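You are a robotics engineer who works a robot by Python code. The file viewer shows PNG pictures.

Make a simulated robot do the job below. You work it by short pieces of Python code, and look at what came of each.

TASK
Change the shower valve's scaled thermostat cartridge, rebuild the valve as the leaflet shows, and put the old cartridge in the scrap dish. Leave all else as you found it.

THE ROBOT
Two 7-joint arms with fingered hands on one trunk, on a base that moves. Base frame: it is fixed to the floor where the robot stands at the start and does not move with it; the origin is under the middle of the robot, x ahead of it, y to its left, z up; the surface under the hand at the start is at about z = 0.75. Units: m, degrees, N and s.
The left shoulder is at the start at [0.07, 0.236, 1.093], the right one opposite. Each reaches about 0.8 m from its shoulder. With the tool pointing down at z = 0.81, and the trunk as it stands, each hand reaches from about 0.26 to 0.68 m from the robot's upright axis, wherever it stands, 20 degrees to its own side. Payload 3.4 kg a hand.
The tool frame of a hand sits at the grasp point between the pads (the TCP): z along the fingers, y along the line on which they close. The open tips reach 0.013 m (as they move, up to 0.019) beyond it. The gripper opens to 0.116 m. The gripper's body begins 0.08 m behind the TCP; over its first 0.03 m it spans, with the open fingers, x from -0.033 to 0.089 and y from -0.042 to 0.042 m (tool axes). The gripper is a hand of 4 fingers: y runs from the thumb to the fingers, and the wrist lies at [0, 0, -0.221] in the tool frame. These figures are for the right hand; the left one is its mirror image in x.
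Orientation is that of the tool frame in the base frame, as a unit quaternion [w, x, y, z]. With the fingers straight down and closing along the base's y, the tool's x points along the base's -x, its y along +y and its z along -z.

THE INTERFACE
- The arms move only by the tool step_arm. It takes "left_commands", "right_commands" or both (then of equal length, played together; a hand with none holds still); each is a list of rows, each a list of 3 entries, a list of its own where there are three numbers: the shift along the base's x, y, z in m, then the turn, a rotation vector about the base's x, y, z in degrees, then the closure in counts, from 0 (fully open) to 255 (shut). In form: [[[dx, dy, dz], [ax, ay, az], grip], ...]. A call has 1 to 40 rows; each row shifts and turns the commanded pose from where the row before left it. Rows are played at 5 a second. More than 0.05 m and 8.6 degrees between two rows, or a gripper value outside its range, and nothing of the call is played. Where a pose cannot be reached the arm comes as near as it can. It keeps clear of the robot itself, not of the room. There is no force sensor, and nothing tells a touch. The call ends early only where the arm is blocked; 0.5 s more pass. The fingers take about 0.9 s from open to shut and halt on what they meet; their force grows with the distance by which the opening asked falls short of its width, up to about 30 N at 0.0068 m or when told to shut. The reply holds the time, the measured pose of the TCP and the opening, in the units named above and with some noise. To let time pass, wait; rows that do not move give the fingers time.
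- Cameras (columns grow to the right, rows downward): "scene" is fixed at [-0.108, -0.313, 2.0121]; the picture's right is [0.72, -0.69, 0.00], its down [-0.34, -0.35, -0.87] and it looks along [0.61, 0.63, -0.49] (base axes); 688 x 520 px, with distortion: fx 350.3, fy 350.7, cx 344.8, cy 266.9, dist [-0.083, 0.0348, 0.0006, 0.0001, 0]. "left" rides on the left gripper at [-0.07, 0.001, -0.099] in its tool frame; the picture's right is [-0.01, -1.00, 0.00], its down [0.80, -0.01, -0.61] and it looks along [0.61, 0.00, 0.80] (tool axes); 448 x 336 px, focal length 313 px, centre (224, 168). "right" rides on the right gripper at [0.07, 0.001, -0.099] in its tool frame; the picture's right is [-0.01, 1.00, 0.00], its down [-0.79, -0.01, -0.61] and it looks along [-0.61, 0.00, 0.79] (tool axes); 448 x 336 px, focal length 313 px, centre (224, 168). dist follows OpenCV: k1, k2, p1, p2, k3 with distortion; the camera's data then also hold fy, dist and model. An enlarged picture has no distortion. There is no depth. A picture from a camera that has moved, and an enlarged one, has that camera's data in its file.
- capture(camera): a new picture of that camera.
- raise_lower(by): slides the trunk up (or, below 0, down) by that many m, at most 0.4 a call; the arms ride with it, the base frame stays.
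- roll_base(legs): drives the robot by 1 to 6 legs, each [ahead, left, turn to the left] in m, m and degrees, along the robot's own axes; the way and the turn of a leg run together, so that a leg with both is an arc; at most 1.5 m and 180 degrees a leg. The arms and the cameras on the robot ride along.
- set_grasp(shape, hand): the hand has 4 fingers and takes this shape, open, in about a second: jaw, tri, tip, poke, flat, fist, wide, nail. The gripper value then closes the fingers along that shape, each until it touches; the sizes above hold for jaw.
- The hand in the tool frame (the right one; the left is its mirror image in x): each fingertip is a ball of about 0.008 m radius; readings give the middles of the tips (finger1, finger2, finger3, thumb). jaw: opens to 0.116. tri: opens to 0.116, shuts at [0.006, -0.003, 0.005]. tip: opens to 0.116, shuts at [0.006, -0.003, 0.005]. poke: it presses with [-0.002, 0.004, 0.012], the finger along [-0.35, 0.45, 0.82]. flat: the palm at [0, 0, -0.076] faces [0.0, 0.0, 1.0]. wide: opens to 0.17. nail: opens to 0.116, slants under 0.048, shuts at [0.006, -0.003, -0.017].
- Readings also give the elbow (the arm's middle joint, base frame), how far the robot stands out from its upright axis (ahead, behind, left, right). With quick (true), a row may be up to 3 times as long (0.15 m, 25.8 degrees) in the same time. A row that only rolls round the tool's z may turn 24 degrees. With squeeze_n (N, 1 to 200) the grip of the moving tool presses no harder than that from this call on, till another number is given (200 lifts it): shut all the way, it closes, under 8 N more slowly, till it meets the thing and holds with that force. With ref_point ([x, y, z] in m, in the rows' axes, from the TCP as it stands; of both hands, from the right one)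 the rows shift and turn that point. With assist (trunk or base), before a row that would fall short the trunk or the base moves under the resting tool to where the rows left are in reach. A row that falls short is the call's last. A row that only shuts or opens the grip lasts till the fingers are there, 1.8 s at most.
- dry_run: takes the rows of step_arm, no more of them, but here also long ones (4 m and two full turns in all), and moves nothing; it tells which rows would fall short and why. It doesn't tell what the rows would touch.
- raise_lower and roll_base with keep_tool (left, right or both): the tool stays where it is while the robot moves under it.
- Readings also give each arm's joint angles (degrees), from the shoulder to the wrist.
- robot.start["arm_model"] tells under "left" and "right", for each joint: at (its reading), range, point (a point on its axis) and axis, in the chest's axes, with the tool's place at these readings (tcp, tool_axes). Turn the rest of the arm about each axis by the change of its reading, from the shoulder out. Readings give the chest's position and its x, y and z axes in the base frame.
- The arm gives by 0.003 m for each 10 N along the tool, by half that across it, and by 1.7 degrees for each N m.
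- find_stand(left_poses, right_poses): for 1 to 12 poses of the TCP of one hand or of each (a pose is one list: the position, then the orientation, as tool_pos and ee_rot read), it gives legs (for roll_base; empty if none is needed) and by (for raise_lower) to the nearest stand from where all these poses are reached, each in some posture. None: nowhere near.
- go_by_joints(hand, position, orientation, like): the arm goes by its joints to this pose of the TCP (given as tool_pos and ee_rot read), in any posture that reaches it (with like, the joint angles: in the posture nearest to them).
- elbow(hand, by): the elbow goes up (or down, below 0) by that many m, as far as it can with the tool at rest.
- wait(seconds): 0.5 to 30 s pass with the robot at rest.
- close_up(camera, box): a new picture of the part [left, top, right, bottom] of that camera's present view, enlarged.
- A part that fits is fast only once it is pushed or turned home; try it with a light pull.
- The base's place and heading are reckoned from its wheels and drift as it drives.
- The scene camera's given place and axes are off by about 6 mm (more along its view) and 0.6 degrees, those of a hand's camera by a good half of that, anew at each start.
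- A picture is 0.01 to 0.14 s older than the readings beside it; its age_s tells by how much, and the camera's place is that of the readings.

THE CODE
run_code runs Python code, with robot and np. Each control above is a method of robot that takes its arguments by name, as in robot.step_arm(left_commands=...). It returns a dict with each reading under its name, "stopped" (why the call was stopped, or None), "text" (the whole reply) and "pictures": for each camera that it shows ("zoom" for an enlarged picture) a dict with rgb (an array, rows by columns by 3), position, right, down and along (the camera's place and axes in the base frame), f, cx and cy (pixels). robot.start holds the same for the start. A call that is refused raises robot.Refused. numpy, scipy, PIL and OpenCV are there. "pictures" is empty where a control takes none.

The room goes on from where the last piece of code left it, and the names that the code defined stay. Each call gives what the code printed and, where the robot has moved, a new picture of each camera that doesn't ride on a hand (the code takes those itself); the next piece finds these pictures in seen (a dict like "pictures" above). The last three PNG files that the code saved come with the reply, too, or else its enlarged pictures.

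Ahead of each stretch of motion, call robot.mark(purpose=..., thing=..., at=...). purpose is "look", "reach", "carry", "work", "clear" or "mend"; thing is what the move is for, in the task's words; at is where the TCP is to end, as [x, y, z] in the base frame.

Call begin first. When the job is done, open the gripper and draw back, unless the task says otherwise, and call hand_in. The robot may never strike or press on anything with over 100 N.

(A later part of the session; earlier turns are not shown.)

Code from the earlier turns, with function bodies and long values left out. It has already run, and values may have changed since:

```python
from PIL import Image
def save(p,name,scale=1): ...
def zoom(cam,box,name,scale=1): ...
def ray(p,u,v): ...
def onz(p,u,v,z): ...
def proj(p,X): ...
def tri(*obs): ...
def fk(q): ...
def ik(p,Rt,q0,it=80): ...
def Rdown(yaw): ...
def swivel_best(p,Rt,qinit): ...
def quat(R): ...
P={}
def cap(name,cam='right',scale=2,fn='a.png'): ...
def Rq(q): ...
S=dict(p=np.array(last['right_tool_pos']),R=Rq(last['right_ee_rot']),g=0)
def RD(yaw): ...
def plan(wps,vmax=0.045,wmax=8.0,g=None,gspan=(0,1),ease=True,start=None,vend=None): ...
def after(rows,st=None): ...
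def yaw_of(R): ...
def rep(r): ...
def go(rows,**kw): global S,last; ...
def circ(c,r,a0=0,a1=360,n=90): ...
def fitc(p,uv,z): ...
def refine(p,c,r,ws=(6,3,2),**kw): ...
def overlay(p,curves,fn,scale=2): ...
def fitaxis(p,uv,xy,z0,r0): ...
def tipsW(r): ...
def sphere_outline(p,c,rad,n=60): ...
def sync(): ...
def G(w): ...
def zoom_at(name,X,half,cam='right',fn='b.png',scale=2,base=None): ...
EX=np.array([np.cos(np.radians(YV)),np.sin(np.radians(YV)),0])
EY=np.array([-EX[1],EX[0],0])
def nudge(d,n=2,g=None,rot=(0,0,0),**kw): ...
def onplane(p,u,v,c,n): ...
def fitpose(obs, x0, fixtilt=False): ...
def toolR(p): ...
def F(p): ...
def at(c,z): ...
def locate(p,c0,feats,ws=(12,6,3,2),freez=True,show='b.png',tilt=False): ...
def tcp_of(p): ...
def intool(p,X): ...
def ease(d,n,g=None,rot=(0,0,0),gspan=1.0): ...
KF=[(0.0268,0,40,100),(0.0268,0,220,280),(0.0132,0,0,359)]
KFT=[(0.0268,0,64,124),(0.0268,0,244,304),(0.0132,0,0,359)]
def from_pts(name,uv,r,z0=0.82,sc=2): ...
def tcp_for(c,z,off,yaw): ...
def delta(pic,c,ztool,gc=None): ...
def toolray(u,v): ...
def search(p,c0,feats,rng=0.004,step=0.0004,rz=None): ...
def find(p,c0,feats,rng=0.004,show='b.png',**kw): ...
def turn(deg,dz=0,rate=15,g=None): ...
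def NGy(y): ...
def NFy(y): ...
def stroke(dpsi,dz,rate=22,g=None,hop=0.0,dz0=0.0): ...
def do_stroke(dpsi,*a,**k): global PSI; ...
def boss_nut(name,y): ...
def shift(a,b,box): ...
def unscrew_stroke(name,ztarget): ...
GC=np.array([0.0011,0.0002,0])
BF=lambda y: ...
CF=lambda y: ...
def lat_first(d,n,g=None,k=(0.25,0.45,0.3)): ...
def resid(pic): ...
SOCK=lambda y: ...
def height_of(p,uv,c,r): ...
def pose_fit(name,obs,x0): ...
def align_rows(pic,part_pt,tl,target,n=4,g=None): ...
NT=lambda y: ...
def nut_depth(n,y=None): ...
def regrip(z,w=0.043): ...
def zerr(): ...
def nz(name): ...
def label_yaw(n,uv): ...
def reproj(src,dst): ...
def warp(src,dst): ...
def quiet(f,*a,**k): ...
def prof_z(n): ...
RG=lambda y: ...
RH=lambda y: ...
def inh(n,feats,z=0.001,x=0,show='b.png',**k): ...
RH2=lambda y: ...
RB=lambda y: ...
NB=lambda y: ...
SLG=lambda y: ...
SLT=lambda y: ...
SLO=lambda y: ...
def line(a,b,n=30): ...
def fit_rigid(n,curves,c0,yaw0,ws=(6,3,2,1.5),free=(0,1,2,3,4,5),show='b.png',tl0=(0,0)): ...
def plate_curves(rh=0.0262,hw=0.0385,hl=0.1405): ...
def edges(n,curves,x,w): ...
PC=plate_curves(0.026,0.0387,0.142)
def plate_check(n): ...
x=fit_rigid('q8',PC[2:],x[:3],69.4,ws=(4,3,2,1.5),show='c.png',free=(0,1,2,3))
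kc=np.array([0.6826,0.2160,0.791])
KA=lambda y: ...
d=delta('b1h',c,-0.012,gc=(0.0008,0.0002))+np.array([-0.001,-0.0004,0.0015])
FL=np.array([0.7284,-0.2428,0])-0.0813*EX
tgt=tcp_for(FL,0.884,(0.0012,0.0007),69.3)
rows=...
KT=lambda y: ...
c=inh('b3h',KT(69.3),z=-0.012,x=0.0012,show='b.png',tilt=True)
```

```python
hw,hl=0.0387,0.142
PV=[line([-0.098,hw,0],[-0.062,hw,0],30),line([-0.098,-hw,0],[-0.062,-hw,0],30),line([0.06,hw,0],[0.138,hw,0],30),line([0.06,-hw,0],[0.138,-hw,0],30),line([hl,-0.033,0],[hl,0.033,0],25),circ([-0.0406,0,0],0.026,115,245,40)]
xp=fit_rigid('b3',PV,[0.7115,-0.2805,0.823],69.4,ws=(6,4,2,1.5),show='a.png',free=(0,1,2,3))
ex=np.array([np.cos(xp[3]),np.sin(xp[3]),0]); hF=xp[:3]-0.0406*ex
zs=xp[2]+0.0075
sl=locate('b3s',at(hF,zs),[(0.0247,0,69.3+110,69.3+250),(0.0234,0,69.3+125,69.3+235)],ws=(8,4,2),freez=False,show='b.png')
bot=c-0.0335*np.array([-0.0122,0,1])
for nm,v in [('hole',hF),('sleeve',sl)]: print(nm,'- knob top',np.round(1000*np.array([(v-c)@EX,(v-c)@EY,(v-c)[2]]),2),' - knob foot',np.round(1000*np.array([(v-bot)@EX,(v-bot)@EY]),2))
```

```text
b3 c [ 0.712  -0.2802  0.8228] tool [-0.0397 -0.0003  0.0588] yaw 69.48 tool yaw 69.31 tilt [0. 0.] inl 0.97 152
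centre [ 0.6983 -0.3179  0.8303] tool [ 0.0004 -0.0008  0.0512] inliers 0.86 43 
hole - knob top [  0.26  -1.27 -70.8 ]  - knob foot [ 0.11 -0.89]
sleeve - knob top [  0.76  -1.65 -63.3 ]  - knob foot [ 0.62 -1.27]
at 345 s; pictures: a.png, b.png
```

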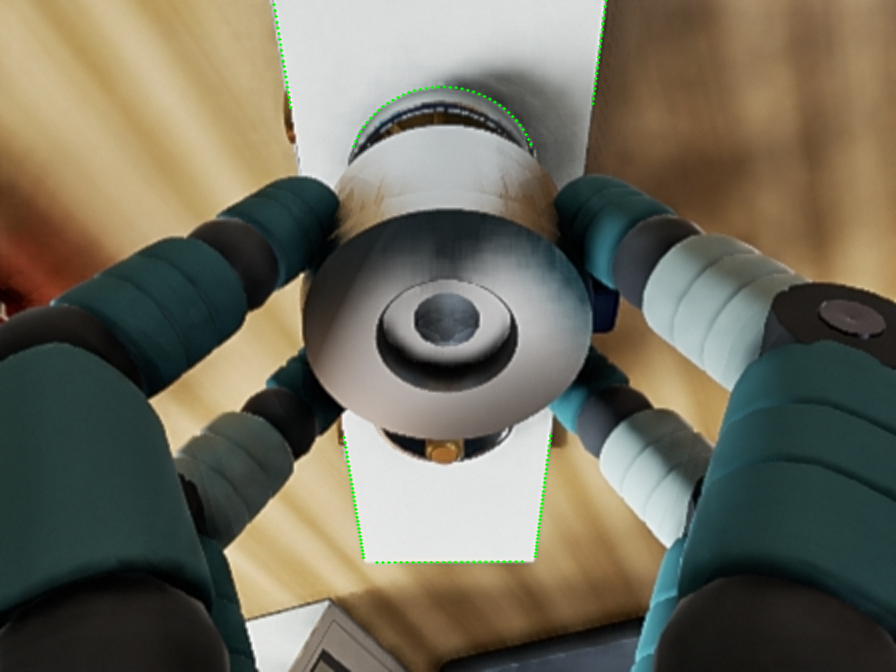

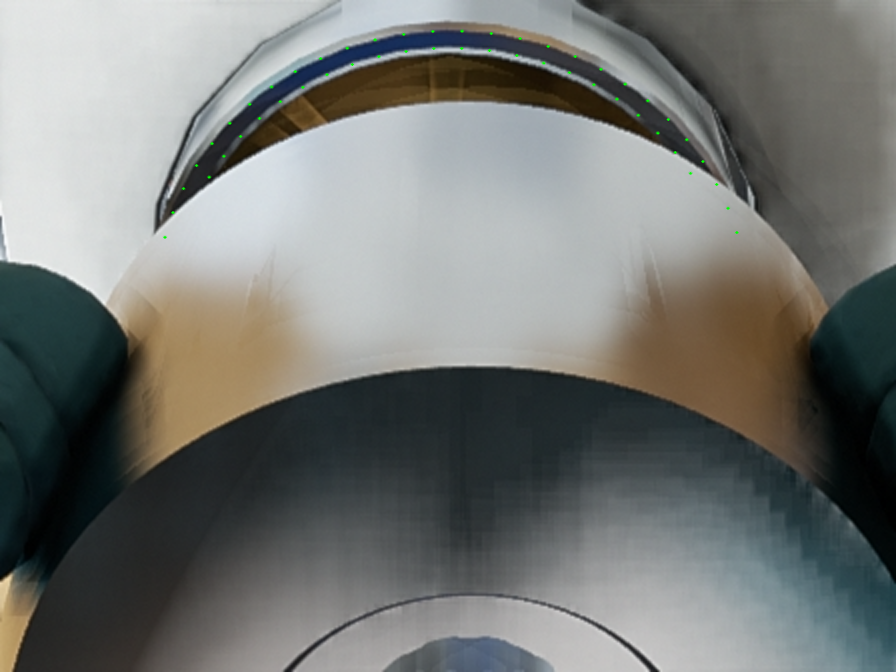

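```python
x8=quiet(fit_rigid,'q8',PC[2:],[0.713,-0.2804,0.8232],69.4,ws=(4,3,2,1.5),show=None,free=(0,1,2,3))
ex8=np.array([np.cos(x8[3]),np.sin(x8[3]),0]); OFF={}
for nm,s_ in [('FLOW',-1),('HEAT',1)]:
    h=x8[:3]+s_*0.0406*ex8
    st=quiet(locate,'q8',at(h,x8[2]+0.0245),CF(69.3)[:2],ws=(5,3,2,1.5),freez=False,show=nm+'.png'); OFF[nm]=(st-h)*[1,1,0]
    print(nm,'stem-hole',np.round(1000*np.array([(st-h)@EX,(st-h)@EY]),2))
go(lat_first(-0.0006*EY+0.0002*EX+np.array([0,0,-0.009]),3,k=(0.5,0.5)))
def knob_check(n,which,feats,z,x0=0.0012):
    cap(n,fn=None); zoom_at(n+'h',tcp_of(n)-[0,0,0.012],140,fn=None)
    c=quiet(inh,n+'h',feats,z=z,x=x0,show='b.png'); print('knob',c,intool(n+'h',c))
    return c
c=knob_check('b4','FLOW',KT(69.3),-0.012)
PV2=PV[:5]+[circ([-0.0406,0,0],0.026,135,225,30)]
xp=fit_rigid('b4',PV2,[0.7125,-0.2805,0.8235],69.45,ws=(6,4,2,1.5),show='a.png',free=(0,1,2,3))
v=xp[:3]-0.0406*EX+OFF['FLOW']; print('stem-knob',np.round(1000*np.array([(v-c)@EX,(v-c)@EY,(v-c)[2]]),2),resid('b4'))
```

```text
FLOW stem-hole [ 0.12 -0.67]
HEAT stem-hole [ 0.47 -0.82]
t 345.9 stopped None pos [ 0.7006 -0.3185  0.8747] cmd [ 0.7014 -0.318   0.875 ] err mm [-0.8 -0.5 -0.3] yaw 69.3 rot err [ 0.16 -0.03  0.02] w 0.0388 
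  q [77.5, 136.3, -91.7, 80.5, -79.1, 81.4, 15.3] elbow [0.4016, -0.2642, 1.1352] chest [0.1194, 0.0979, 1.0988] 
  tips [[0.0189, 0.0277, 0.0041], [-0.0188, 0.0265, 0.0046], [-0.0193, -0.0244, 0.0038], [0.0185, -0.026, 0.0036]]
knob [ 0.6982 -0.319   0.8859] [ 0.0011  0.0007 -0.0122]
b4 c [ 0.7129 -0.2808  0.8236] tool [-0.0398  0.0005  0.0502] yaw 69.51 tool yaw 69.31 tilt [0. 0.] inl 0.98 155
stem-knob [  0.48  -0.95 -62.3 ] [-0.0015 -0.0004 -0.0008]
at 346 s; pictures: scene, HEAT.png, b.png, a.png
```

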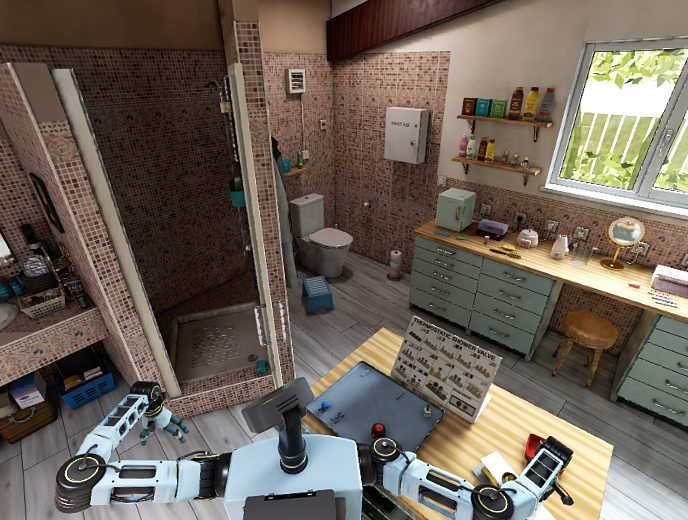

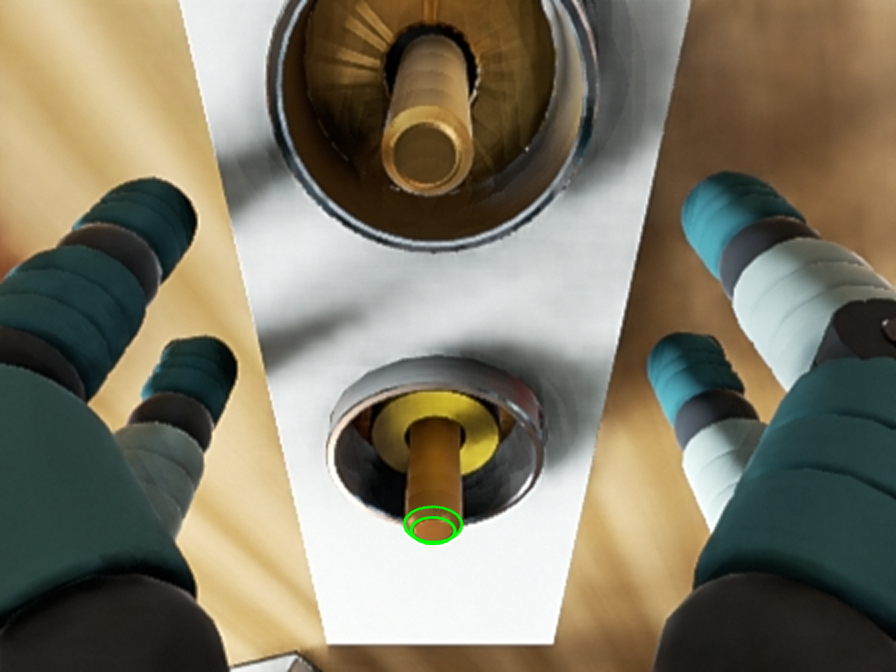

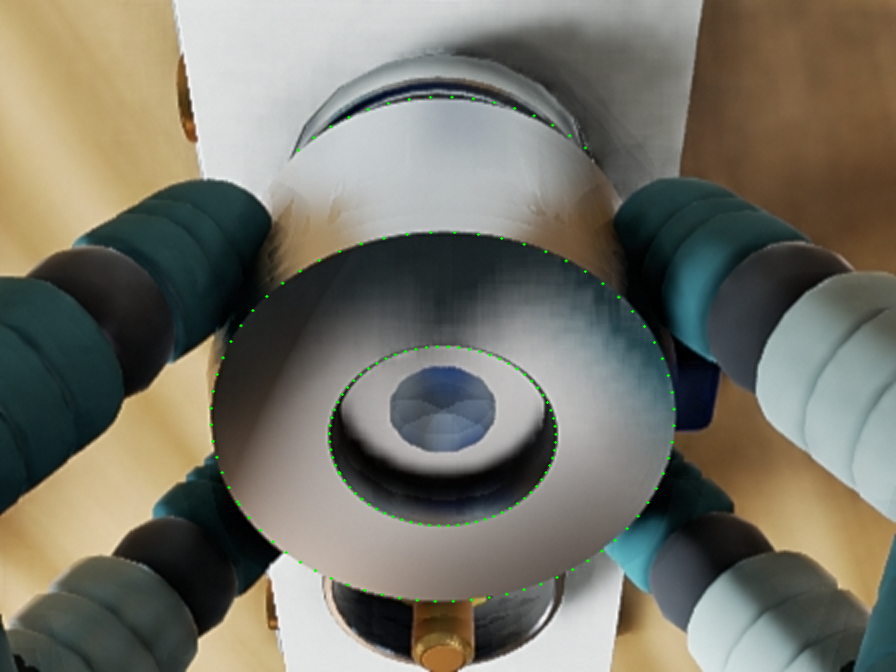

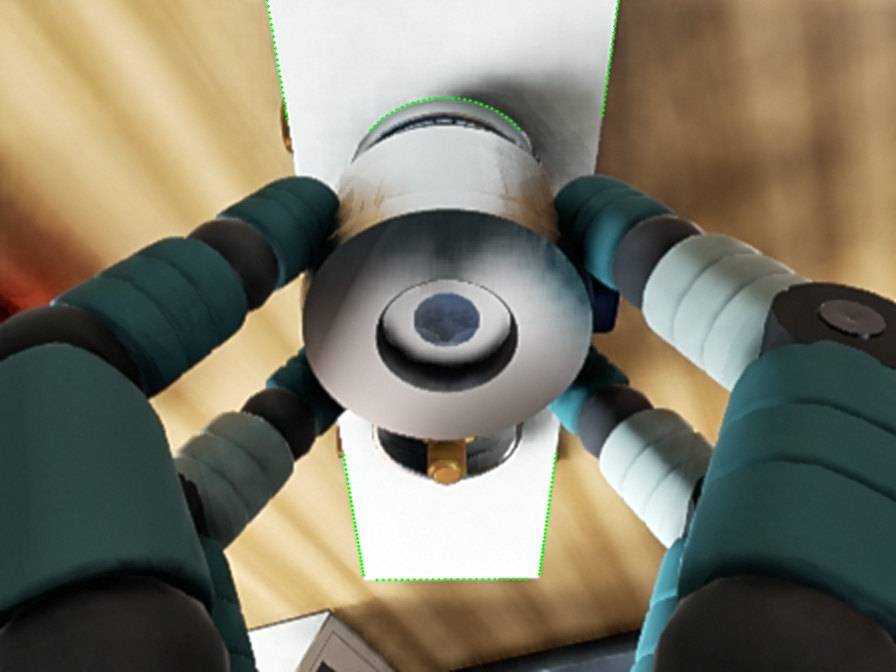

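```python
go(lat_first(-0.0005*EY+0.0003*EX+np.array([0,0,-0.017]),6,k=(0.7,0.3)))
c=knob_check('b5','FLOW',KT(69.3),-0.012); r5=resid('b5'); print(r5)
if r5[2]<0.002:
    robot.mark(purpose='work',thing='chrome knob',at=[0.7019,-0.3179,0.848])
    go(ease([0,0,-0.009],4))
    c=knob_check('b6','FLOW',KT(69.3),-0.012); print(resid('b6'))
    xp=fit_rigid('b6',[line([-0.088,hw,0],[-0.062,hw,0],30),line([-0.088,-hw,0],[-0.062,-hw,0],30)]+PV[2:5],[0.7125,-0.2805,0.8235],69.45,ws=(6,4,2,1.5),show='a.png',free=(0,1,2,3))
    print('knob above plate',c[2]-xp[2])
```

```text
t 347.6 stopped None pos [ 0.7016 -0.3185  0.8593] cmd [ 0.7019 -0.3179  0.858 ] err mm [-0.3 -0.6  1.3] yaw 69.3 rot err [ 0.16 -0.03  0.02] w 0.0367 
  q [78.3, 135.6, -94.2, 80.0, -79.3, 79.3, 15.1] elbow [0.4064, -0.2624, 1.1325] chest [0.1194, 0.098, 1.0988] 
  tips [[0.019, 0.0246, 0.0041], [-0.0192, 0.0225, 0.0035], [-0.019, -0.0246, 0.0037], [0.0196, -0.0234, 0.0032]]
knob [ 0.7005 -0.3189  0.8717] [ 0.0012  0.0005 -0.0125]
[-0.0004 -0.0003  0.0012]
t 348.8 stopped None pos [ 0.7023 -0.3173  0.8509] cmd [ 0.7019 -0.3179  0.849 ] err mm [0.4 0.6 1.9] yaw 69.3 rot err [ 0.16 -0.03  0.02] w 0.0349 
  q [78.8, 135.4, -95.7, 80.1, -79.4, 78.1, 15.2] elbow [0.4094, -0.264, 1.1329] chest [0.1196, 0.0977, 1.0988] 
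  tips [[0.0185, 0.0236, 0.004], [-0.0195, 0.0217, 0.0038], [-0.0185, -0.022, 0.003], [0.0188, -0.0233, 0.0031]]
knob [ 0.6996 -0.3185  0.8622] [ 0.0014  0.0005 -0.0128]
[-0.0005  0.0006  0.0012]
b6 c [ 0.7133 -0.2795  0.8233] tool [-0.0399  0.0015  0.0262] yaw 69.38 tool yaw 69.22 tilt [0. 0.] inl 1.0 145
knob above plate 0.03896680650239637
at 349 s; pictures: scene, b.png, a.png
```

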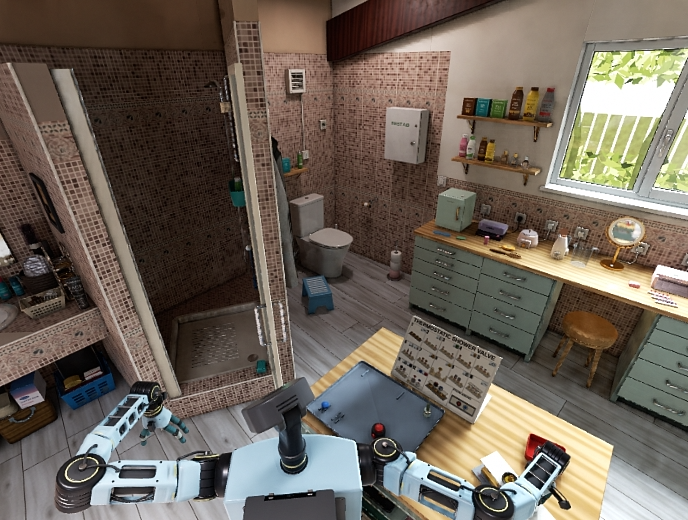

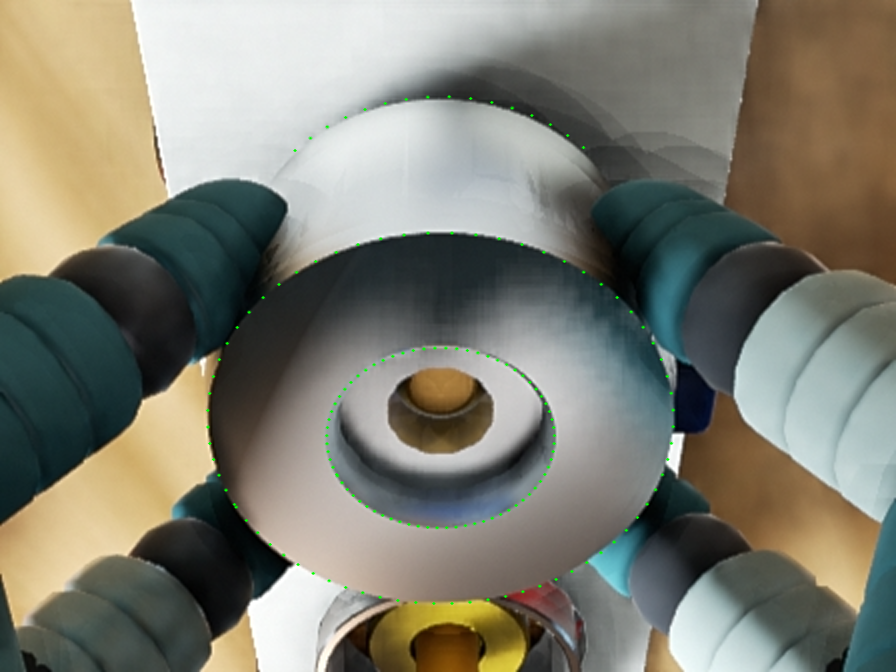

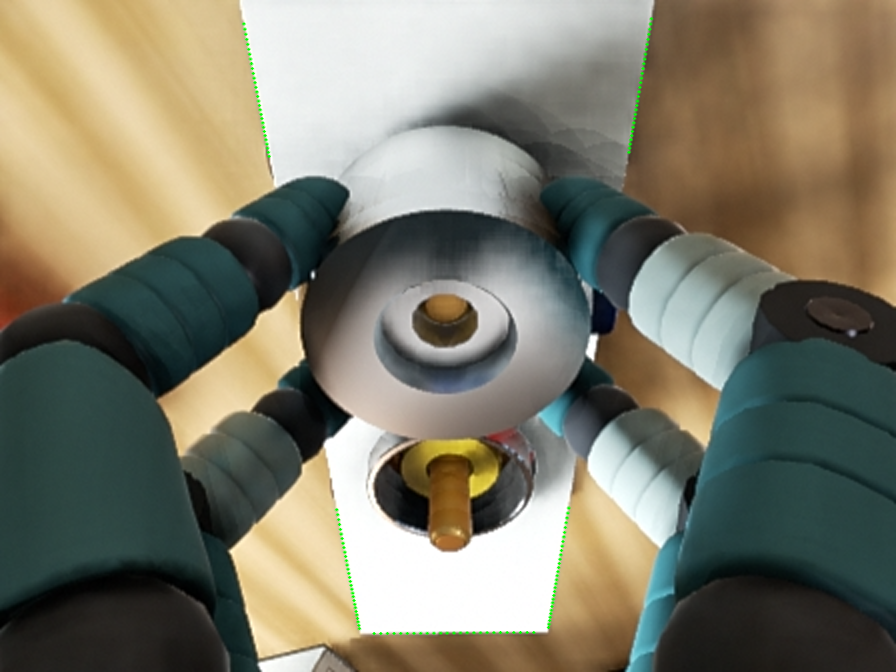

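```python
PV3=[line([-0.088,hw,0],[-0.062,hw,0],30),line([-0.088,-hw,0],[-0.062,-hw,0],30)]+PV[2:5]
def seatF(n):
    c=knob_check(n,'FLOW',KT(69.3),-0.013)
    xp=quiet(fit_rigid,n,PV3,[0.713,-0.280,0.8235],69.45,ws=(6,4,2,1.5),show=None,free=(0,1,2,3))
    print('knob above plate',round(c[2]-xp[2],4),'resid',resid(n))
    P[n+'b']=robot.close_up(camera='right',box=[184,137,264,197])['pictures']['zoom']
go(ease([0,0,-0.004],3)); seatF('b7')
Image.fromarray(np.hstack([warp('c2z','b7b'),warp('b6h','b7b'),P['b7b']['rgb'].astype(np.uint8)])).save('a.png')
```

```text
t 350.0 stopped None pos [ 0.7013 -0.316   0.849 ] cmd [ 0.7019 -0.3179  0.845 ] err mm [-0.6  1.9  4. ] yaw 69.3 rot err [ 0.16 -0.03  0.02] w 0.035 
  q [78.9, 135.2, -96.2, 79.9, -79.4, 77.7, 15.2] elbow [0.4091, -0.258, 1.1291] chest [0.1204, 0.0981, 1.0988] 
  tips [[0.0185, 0.0236, 0.004], [-0.0195, 0.0217, 0.0038], [-0.0185, -0.022, 0.003], [0.0188, -0.0233, 0.0031]]
knob [ 0.6994 -0.319   0.8624] [ 0.002  -0.0001 -0.0137]
knob above plate 0.0378 resid [-0.0013  0.0014  0.0039]
at 350 s; pictures: scene, b.png, a.png
```

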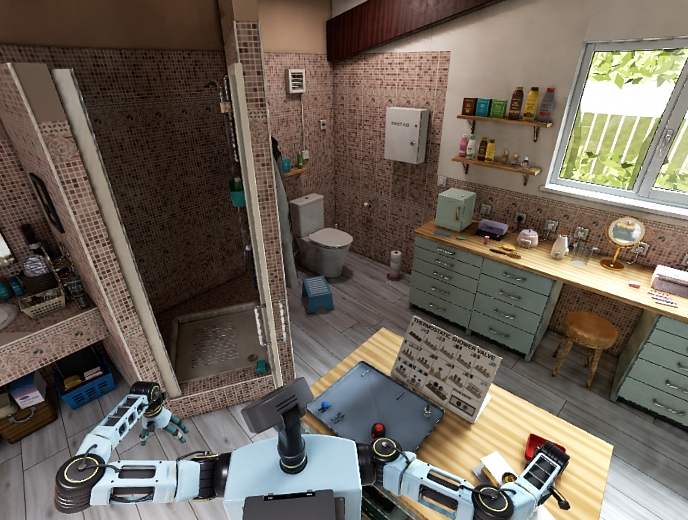

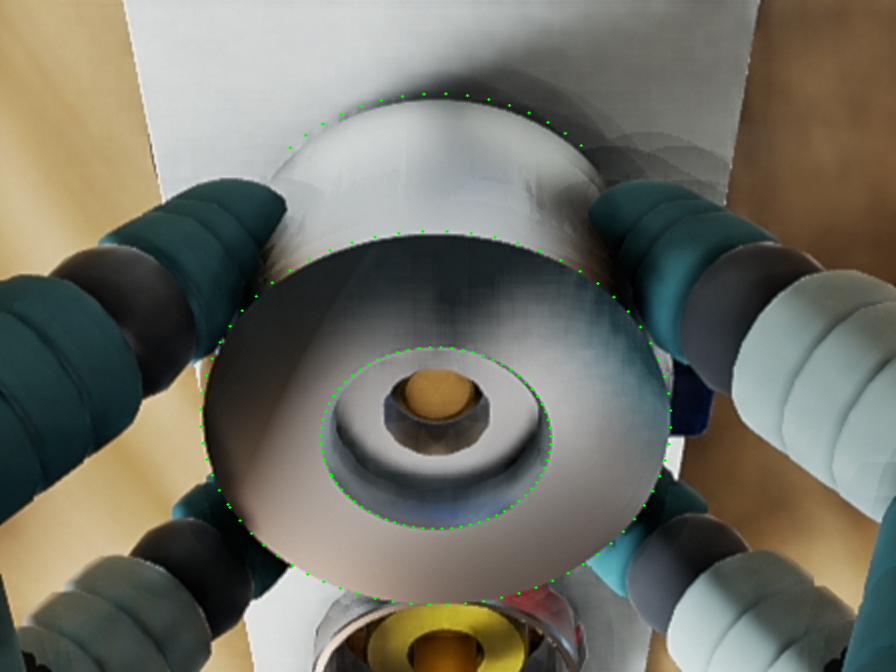

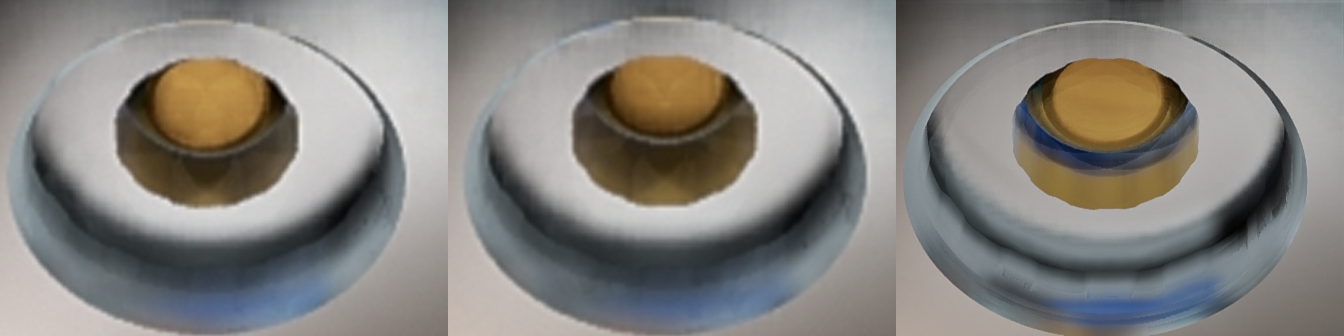

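```python
go([[[0,0,-0.0015],[0,0,0],255],[[0,0,0],[0,0,0],255]]+ease([0,0,0.0068],3))
seatF('b8')
Image.fromarray(np.hstack([warp('c2z','b7b'),P['b7b']['rgb'].astype(np.uint8),P['b8b']['rgb'].astype(np.uint8)])).save('a.png')
```

```text
t 351.5 stopped None pos [ 0.7023 -0.3172  0.8494] cmd [ 0.7019 -0.3179  0.8503] err mm [ 0.4  0.7 -0.9] yaw 69.4 rot err [0.19 0.13 0.08] w 0.035 
  q [78.6, 135.4, -95.8, 80.1, -79.2, 77.9, 15.2] elbow [0.4087, -0.2618, 1.133] chest [0.1214, 0.0973, 1.0981] 
  tips [[0.0185, 0.0236, 0.004], [-0.0195, 0.0217, 0.0038], [-0.0185, -0.022, 0.003], [0.0188, -0.0233, 0.0031]]
knob [ 0.7    -0.3189  0.861 ] [ 0.0013  0.0002 -0.0127]
knob above plate 0.0374 resid [-0.0005  0.0005 -0.0014]
at 352 s; pictures: scene, b.png, a.png
```

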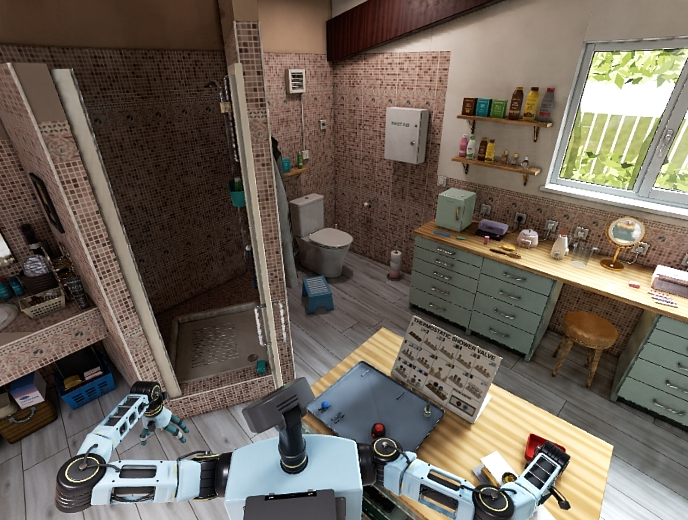

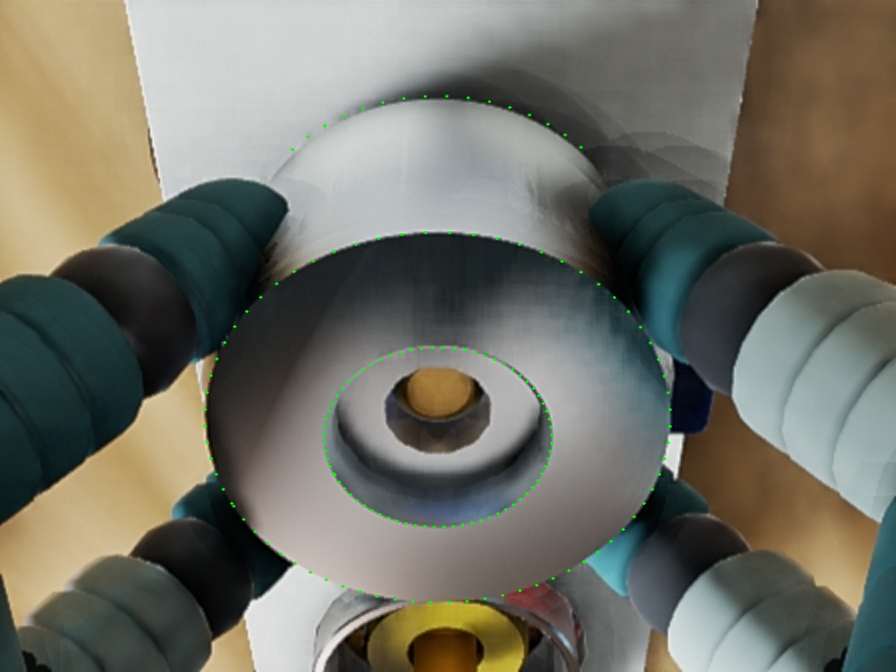

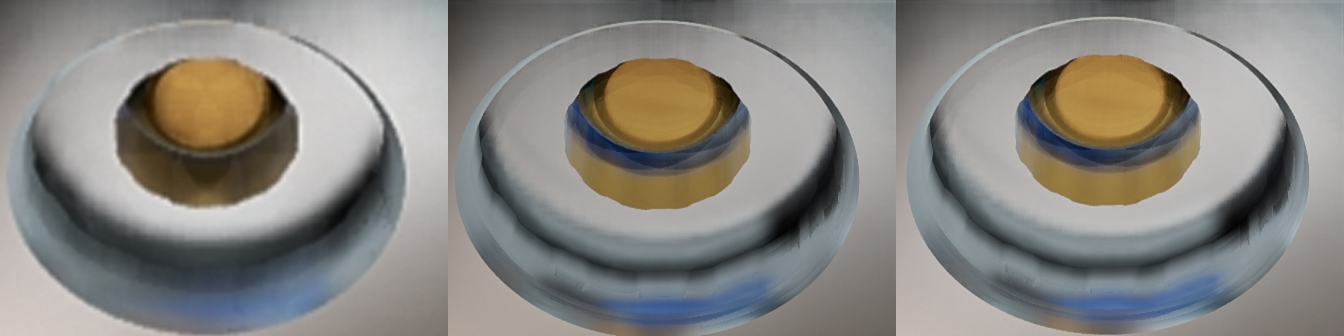

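```python
robot.mark(purpose='clear',thing='chrome knob',at=[0.7019,-0.3179,0.89])
go([[[0,0,-0.001],[0,0,0],G(0.045)],[[0,0,0],[0,0,0],G(0.066)]])
kb=np.array([0.5845,0.2165,0.7905])
tgt=tcp_for(kb,0.822,GC,93.8)
robot.mark(purpose='reach',thing='black knob',at=list(map(float,tcp_for(kb,0.7785,GC,93.8))))
rows=plan([(S['p']+[0,0,0.036],S['R']),(np.array([0.675,-0.2,0.90]),RD(75)),(at(tgt,0.868)+[0.012,-0.06,0],RD(92)),(tgt,RD(93.8))],g=G(0.066))
print(len(rows)); go(rows)
cap('d1',fn='a.png'); print(resid('d1'))
zoom_at('d1h',kb,100,fn=None)
KB=lambda y:[(0.0268,0,y+50,y+310),(0.0131,0.0106,y+90,y+270),(0.029,-0.0335,y+140,y+220)]
c=find('d1h',kb,KB(93.8),show='b.png')
zoom('scene',[468,445,568,520],'c.png')
```

```text
t 352.6 stopped None pos [ 0.7016 -0.3188  0.8501] cmd [ 0.7019 -0.3179  0.8493] err mm [-0.3 -0.9  0.8] yaw 69.2 rot err [ 0.22 -0.12 -0.08] w 0.0649 
  q [78.5, 135.4, -95.7, 80.0, -79.2, 77.9, 15.1] elbow [0.4087, -0.2618, 1.133] chest [0.12, 0.0961, 1.0991] 
  tips [[0.0192, 0.0415, 0.0034], [-0.0184, 0.0416, 0.0041], [-0.0189, -0.0414, 0.0038], [0.0192, -0.0413, 0.0036]]
16
t 357.2 stopped None pos [0.5851 0.2179 0.8235] cmd [0.5846 0.2176 0.822 ] err mm [0.5 0.3 1.5] yaw 93.8 rot err [0.16 0.17 0.01] w 0.0649 
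  q [62.8, 75.9, -70.7, 124.5, -99.4, 87.4, 95.1] elbow [0.6044, -0.0891, 1.0646] chest [0.1197, 0.0985, 1.0968] 
  tips [[0.0192, 0.0415, 0.0034], [-0.0183, 0.0409, 0.0036], [-0.0189, -0.0414, 0.0038], [0.0192, -0.0413, 0.0036]]
[-0.0003 -0.0002  0.0015]
centre [0.5852 0.2137 0.7901] tool [ 0.0034 -0.0014  0.0335] inliers 0.94 119
at 357 s; pictures: scene, a.png, b.png, c.png
```

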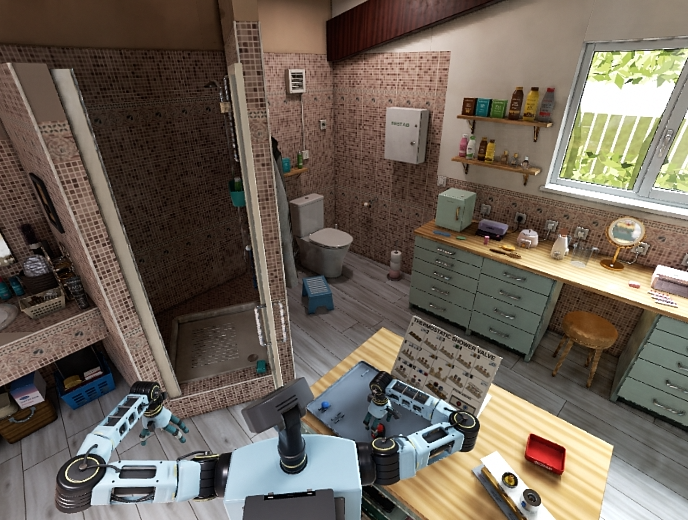

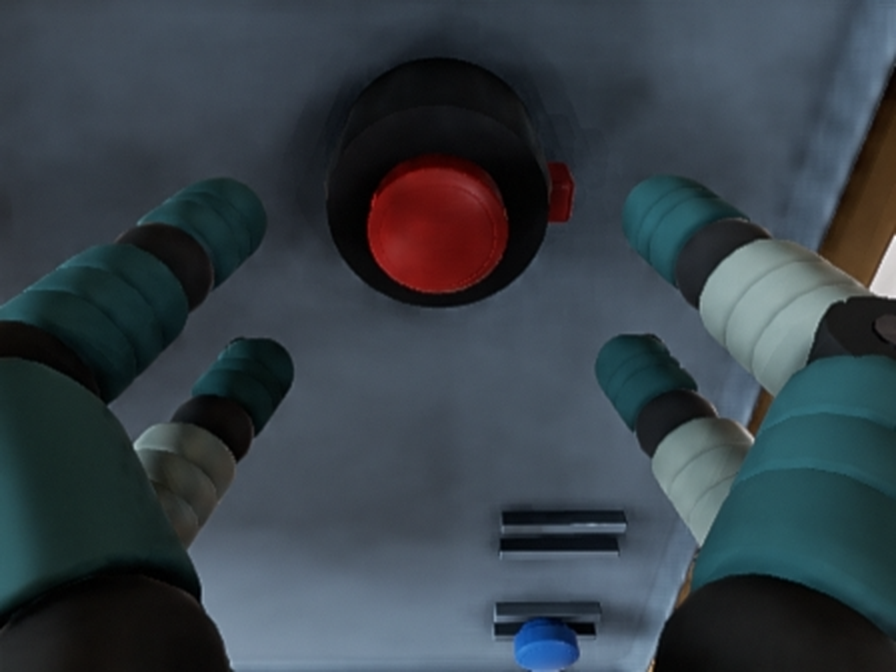

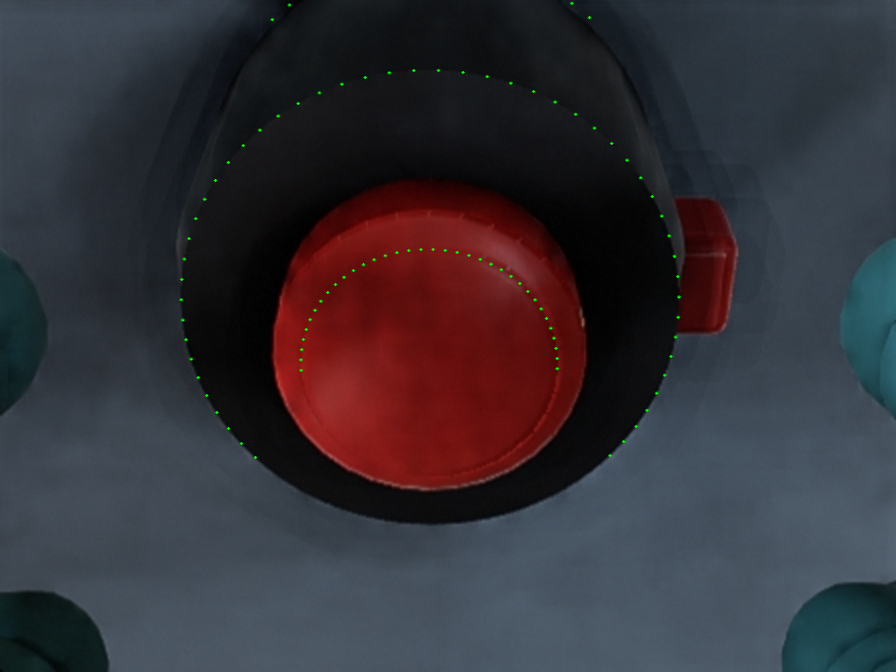

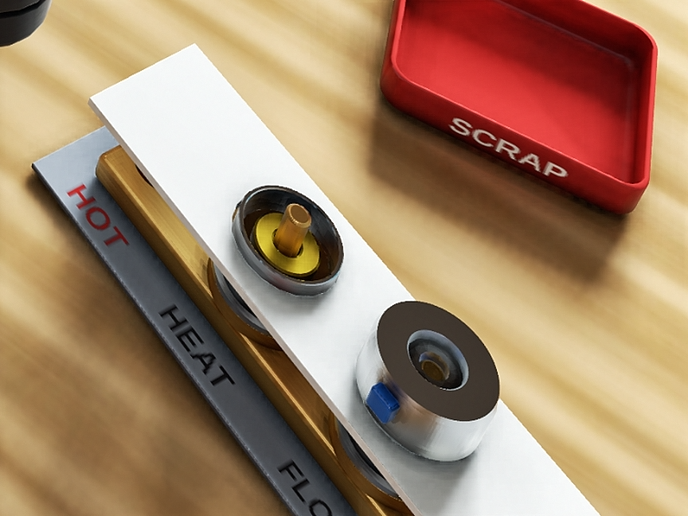

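```python
d=delta('d1h',c,-0.012,gc=(0.001,0.0002))+np.array([0,0,0.0004]); print(d)
go(lat_first(d,6,g=G(0.062))+[[[0,0,0],[0,0,0],255]],squeeze_n=20)
cap('d2',fn='a.png'); print(resid('d2'))
zoom_at('d2h',tcp_of('d2')+[0,0,0.002],125,fn=None)
KB=lambda y:[(0.0268,0,y+45,y+315),(0.0131,0.0106,0,359)]
c=inh('d2h',KB(93.8),z=-0.012,x=0.001,show='b.png')
Image.fromarray(np.hstack([np.clip(P['b2h']['rgb']*2.0,0,255),np.clip(P['d2h']['rgb']*2.0,0,255)]).astype(np.uint8)).resize((1792,672),Image.LANCZOS).save('c.png')
```

```text
[ 0.0017 -0.0021 -0.0451]
t 360.4 stopped None pos [0.5853 0.2142 0.7786] cmd [0.5864 0.2155 0.7769] err mm [-1.1 -1.3  1.7] yaw 93.8 rot err [0.16 0.17 0.01] w 0.0386 
  q [57.9, 75.0, -73.8, 122.1, -104.8, 81.3, 94.5] elbow [0.6009, -0.0881, 1.0513] chest [0.1197, 0.0986, 1.0968] 
  tips [[0.019, 0.0278, 0.0052], [-0.0192, 0.0274, 0.0045], [-0.0191, -0.0262, 0.0038], [0.0188, -0.0261, 0.0045]]
[-0.0005 -0.0011  0.0014]
centre [0.5854 0.2148 0.7907] tool [-0.0004  0.001  -0.0128] inliers 0.85 151
at 360 s; pictures: scene, a.png, b.png, c.png
```

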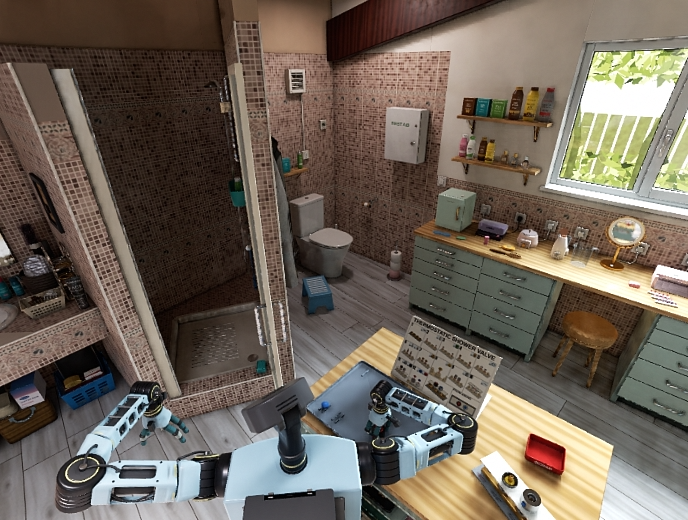

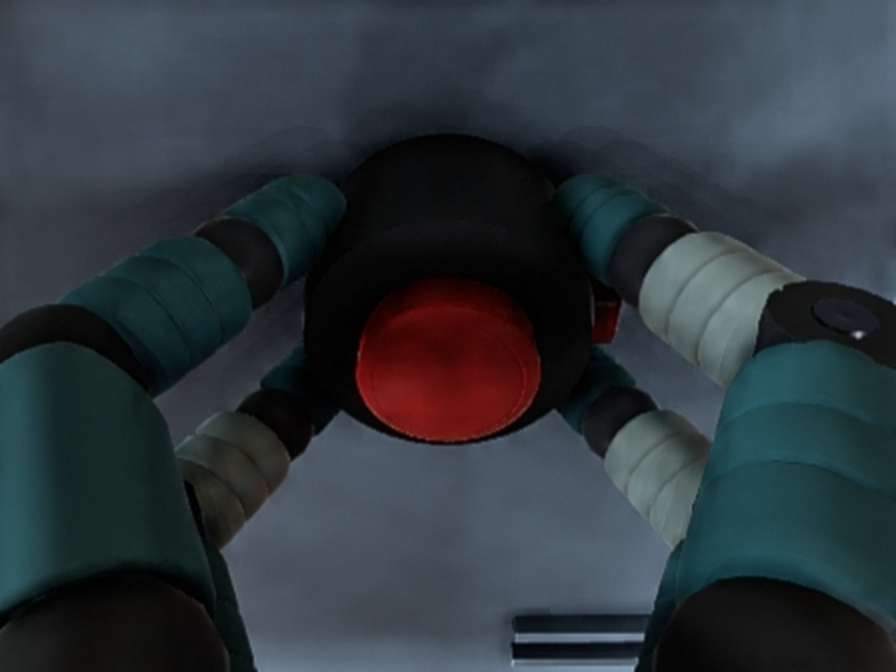

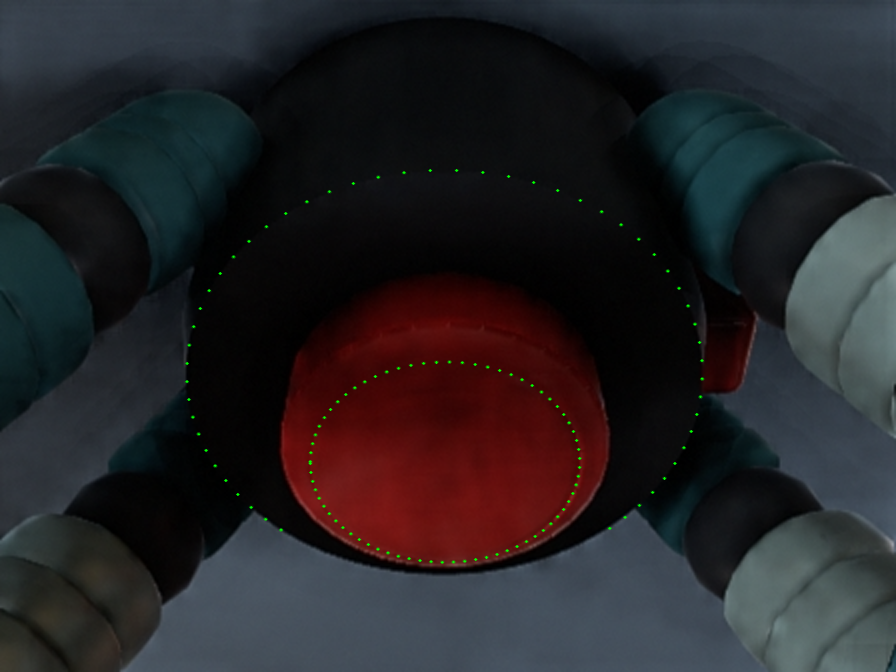

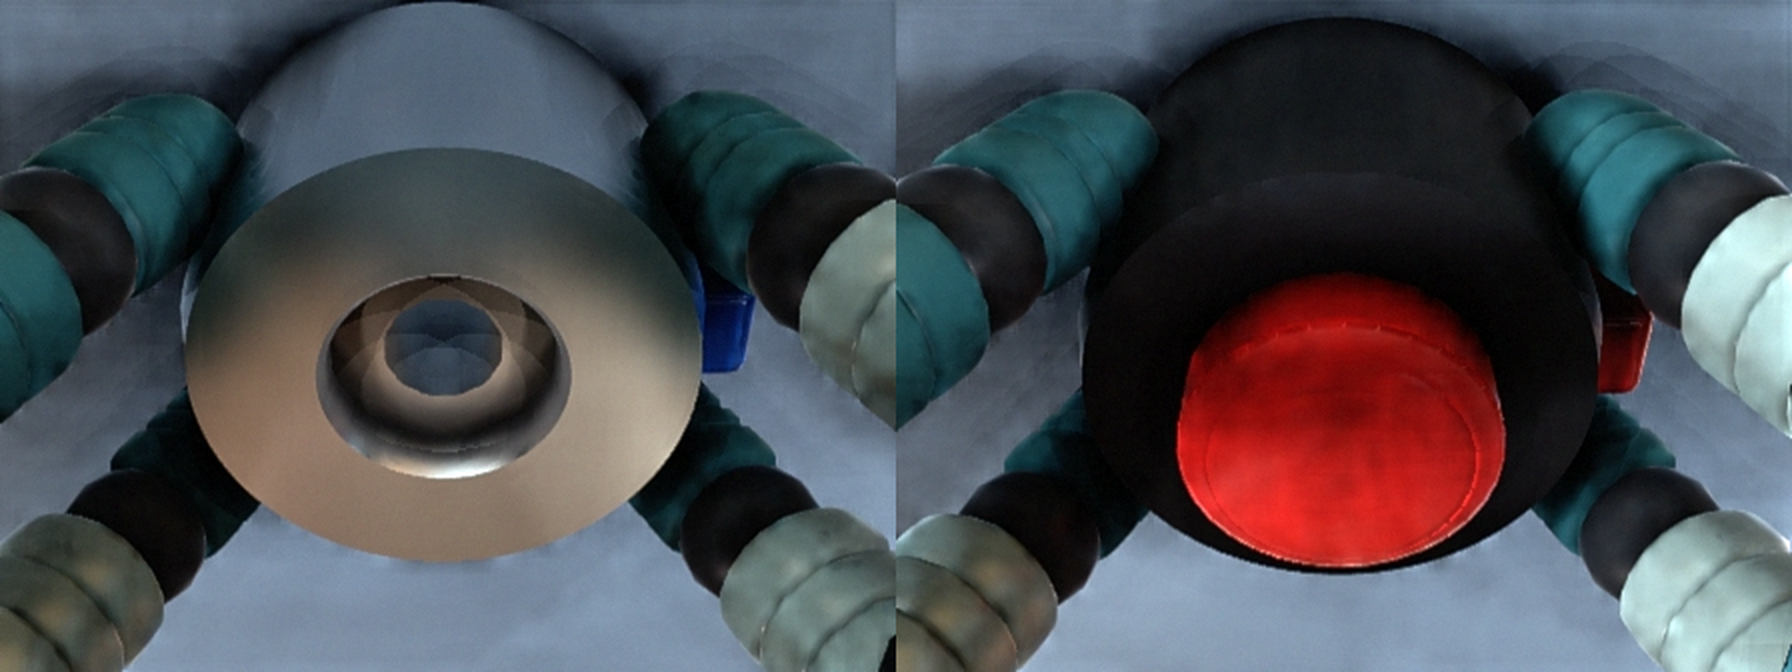

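```python
robot.mark(purpose='carry',thing='black knob',at=[0.730,-0.2422,0.849])
HT=np.array([0.7019,-0.3179,0])+RD(69.3).apply([0.0011,0.0007,0])+0.0813*EX
tgt=tcp_for(HT,0.879,(0.0,0.001),69.3); print(HT,tgt)
rows=plan([(S['p']+[0.001,-0.003,0.04],S['R']),(np.array([0.625,0.10,0.875]),RD(88)),(at(tgt,0.897)+[-0.012,0.05,0],RD(70)),(tgt,RD(69.3))],vmax=0.042)
print(len(rows)); go(rows)
KBT=lambda y:[(0.0268,0,0,359),(0.0131,0.0106,0,359),(0.0285,-0.0335,y+140,y+220)]
c=knob_check('d3','HEAT',KB(69.3),-0.0125,x0=0.0); print(resid('d3'))
save(P['d3'],'a.png',2)
```

```text
[ 0.7296 -0.2426  0.    ] [ 0.7305 -0.243   0.879 ]
15
t 364.9 stopped None pos [ 0.7281 -0.2429  0.8816] cmd [ 0.7305 -0.243   0.879 ] err mm [-2.4  0.1  2.6] yaw 69.8 rot err [0.25 0.04 0.5 ] w 0.0386 
  q [71.1, 131.9, -86.5, 88.4, -76.9, 79.7, 27.4] elbow [0.4261, -0.2526, 1.1504] chest [0.1197, 0.098, 1.0974] 
  tips [[0.019, 0.027, 0.0045], [-0.0192, 0.0274, 0.0045], [-0.0191, -0.0262, 0.0038], [0.0186, -0.0246, 0.0031]]
knob [ 0.7274 -0.242   0.8939] [-0.0007  0.0011 -0.0125]
[-0.0024  0.      0.0025]
at 365 s; pictures: scene, b.png, a.png
```

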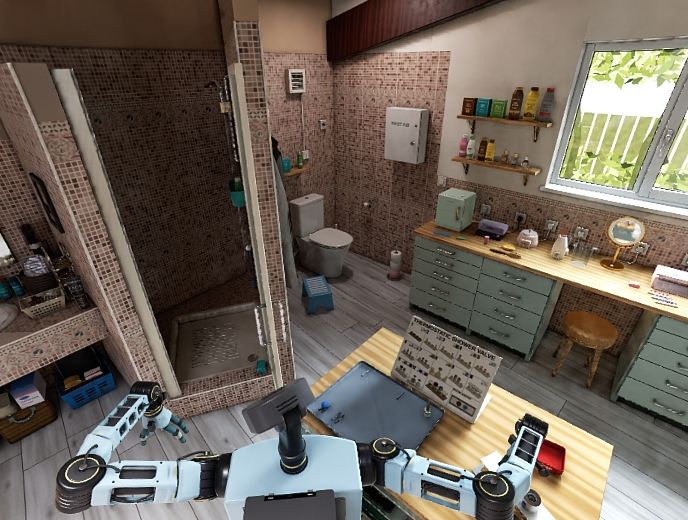

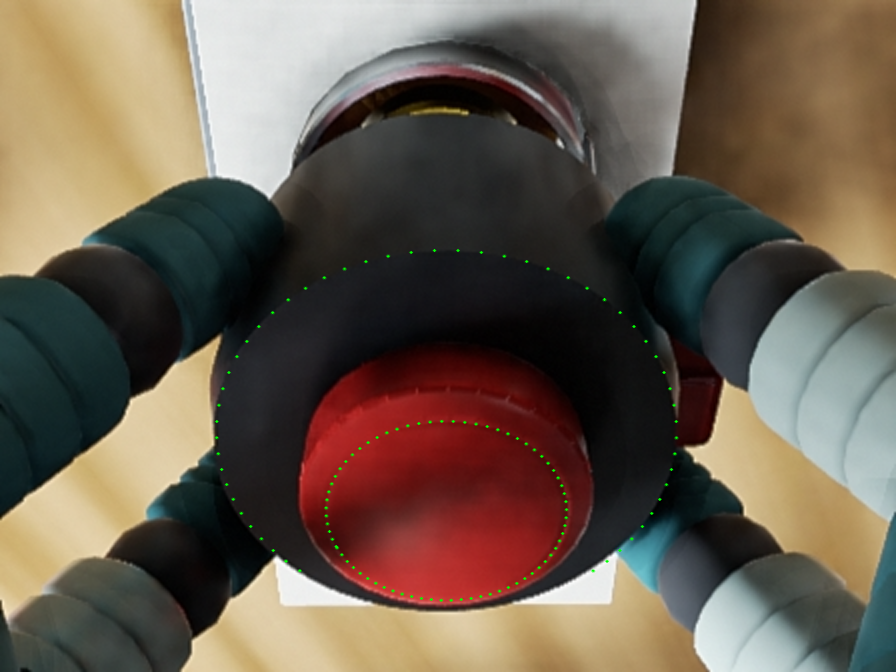

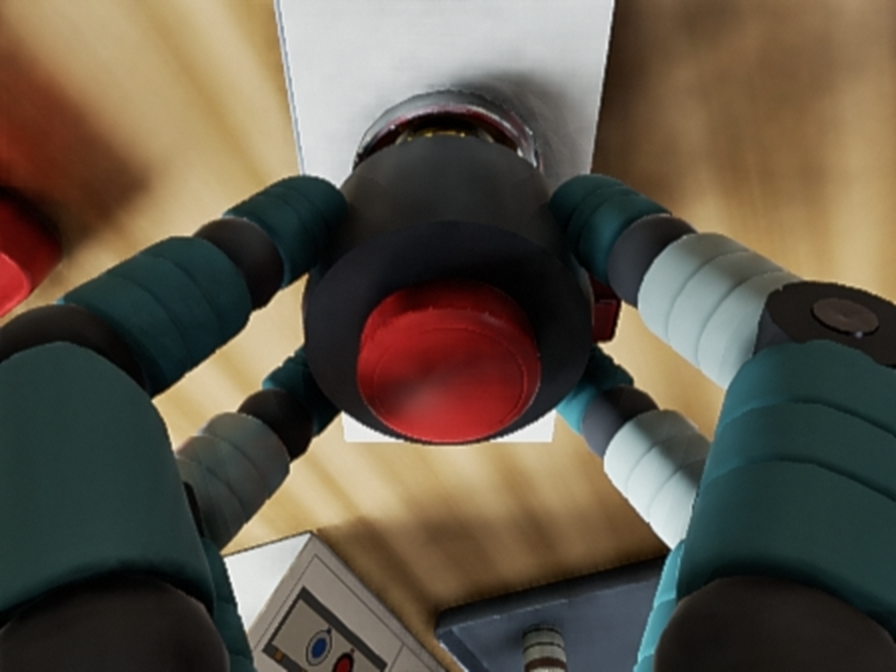

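```python
def PH(x0=-0.015,x1=0.02,a=60): return [line([x0,hw,0],[x1,hw,0],30),line([x0,-hw,0],[x1,-hw,0],30),line([0.122,hw,0],[0.14,hw,0],12),line([0.122,-hw,0],[0.14,-hw,0],12),line([hl,-0.037,0],[hl,-0.018,0],12),line([hl,0.018,0],[hl,0.037,0],12),circ([0.0406,0,0],0.026,180-a,180+a,40)]
xp=fit_rigid('d3',PH(),[0.7128,-0.2805,0.8235],69.45,ws=(6,4,2,1.5),show='a.png',free=(0,1,2,3))
v=xp[:3]+0.0406*EX+OFF['HEAT']; print('stem-knob',np.round(1000*np.array([(v-c)@EX,(v-c)@EY,(v-c)[2]]),2))
KBT=lambda y:[(0.0268,0,y+45,y+315),(0.0131,0.0106,0,359),(0.029,-0.0335,y+140,y+220)]
c2=inh('d3h',KBT(69.3),z=-0.0125,x=-0.0007,show='b.png',tilt=True)
c3=inh('d2h',KBT(93.8),z=-0.0125,x=-0.0007,show=None,tilt=True)
```

```text
d3 c [ 0.713  -0.2813  0.8244] tool [0.0413 0.0011 0.0568] yaw 69.3 tool yaw 69.7 tilt [0. 0.] inl 0.92 116
stem-knob [ -0.75  -1.24 -69.46]
centre [ 0.7274 -0.2422  0.8941] tool [-0.0005  0.0011 -0.0128] inliers 0.89 170 ('tilt', array([-0.4, -0.5]))
centre [0.5854 0.2149 0.7908] tool [-0.0004  0.001  -0.0129] inliers 0.86 169 ('tilt', array([ 0.4, -0.3]))
at 365 s; pictures: a.png, b.png
```

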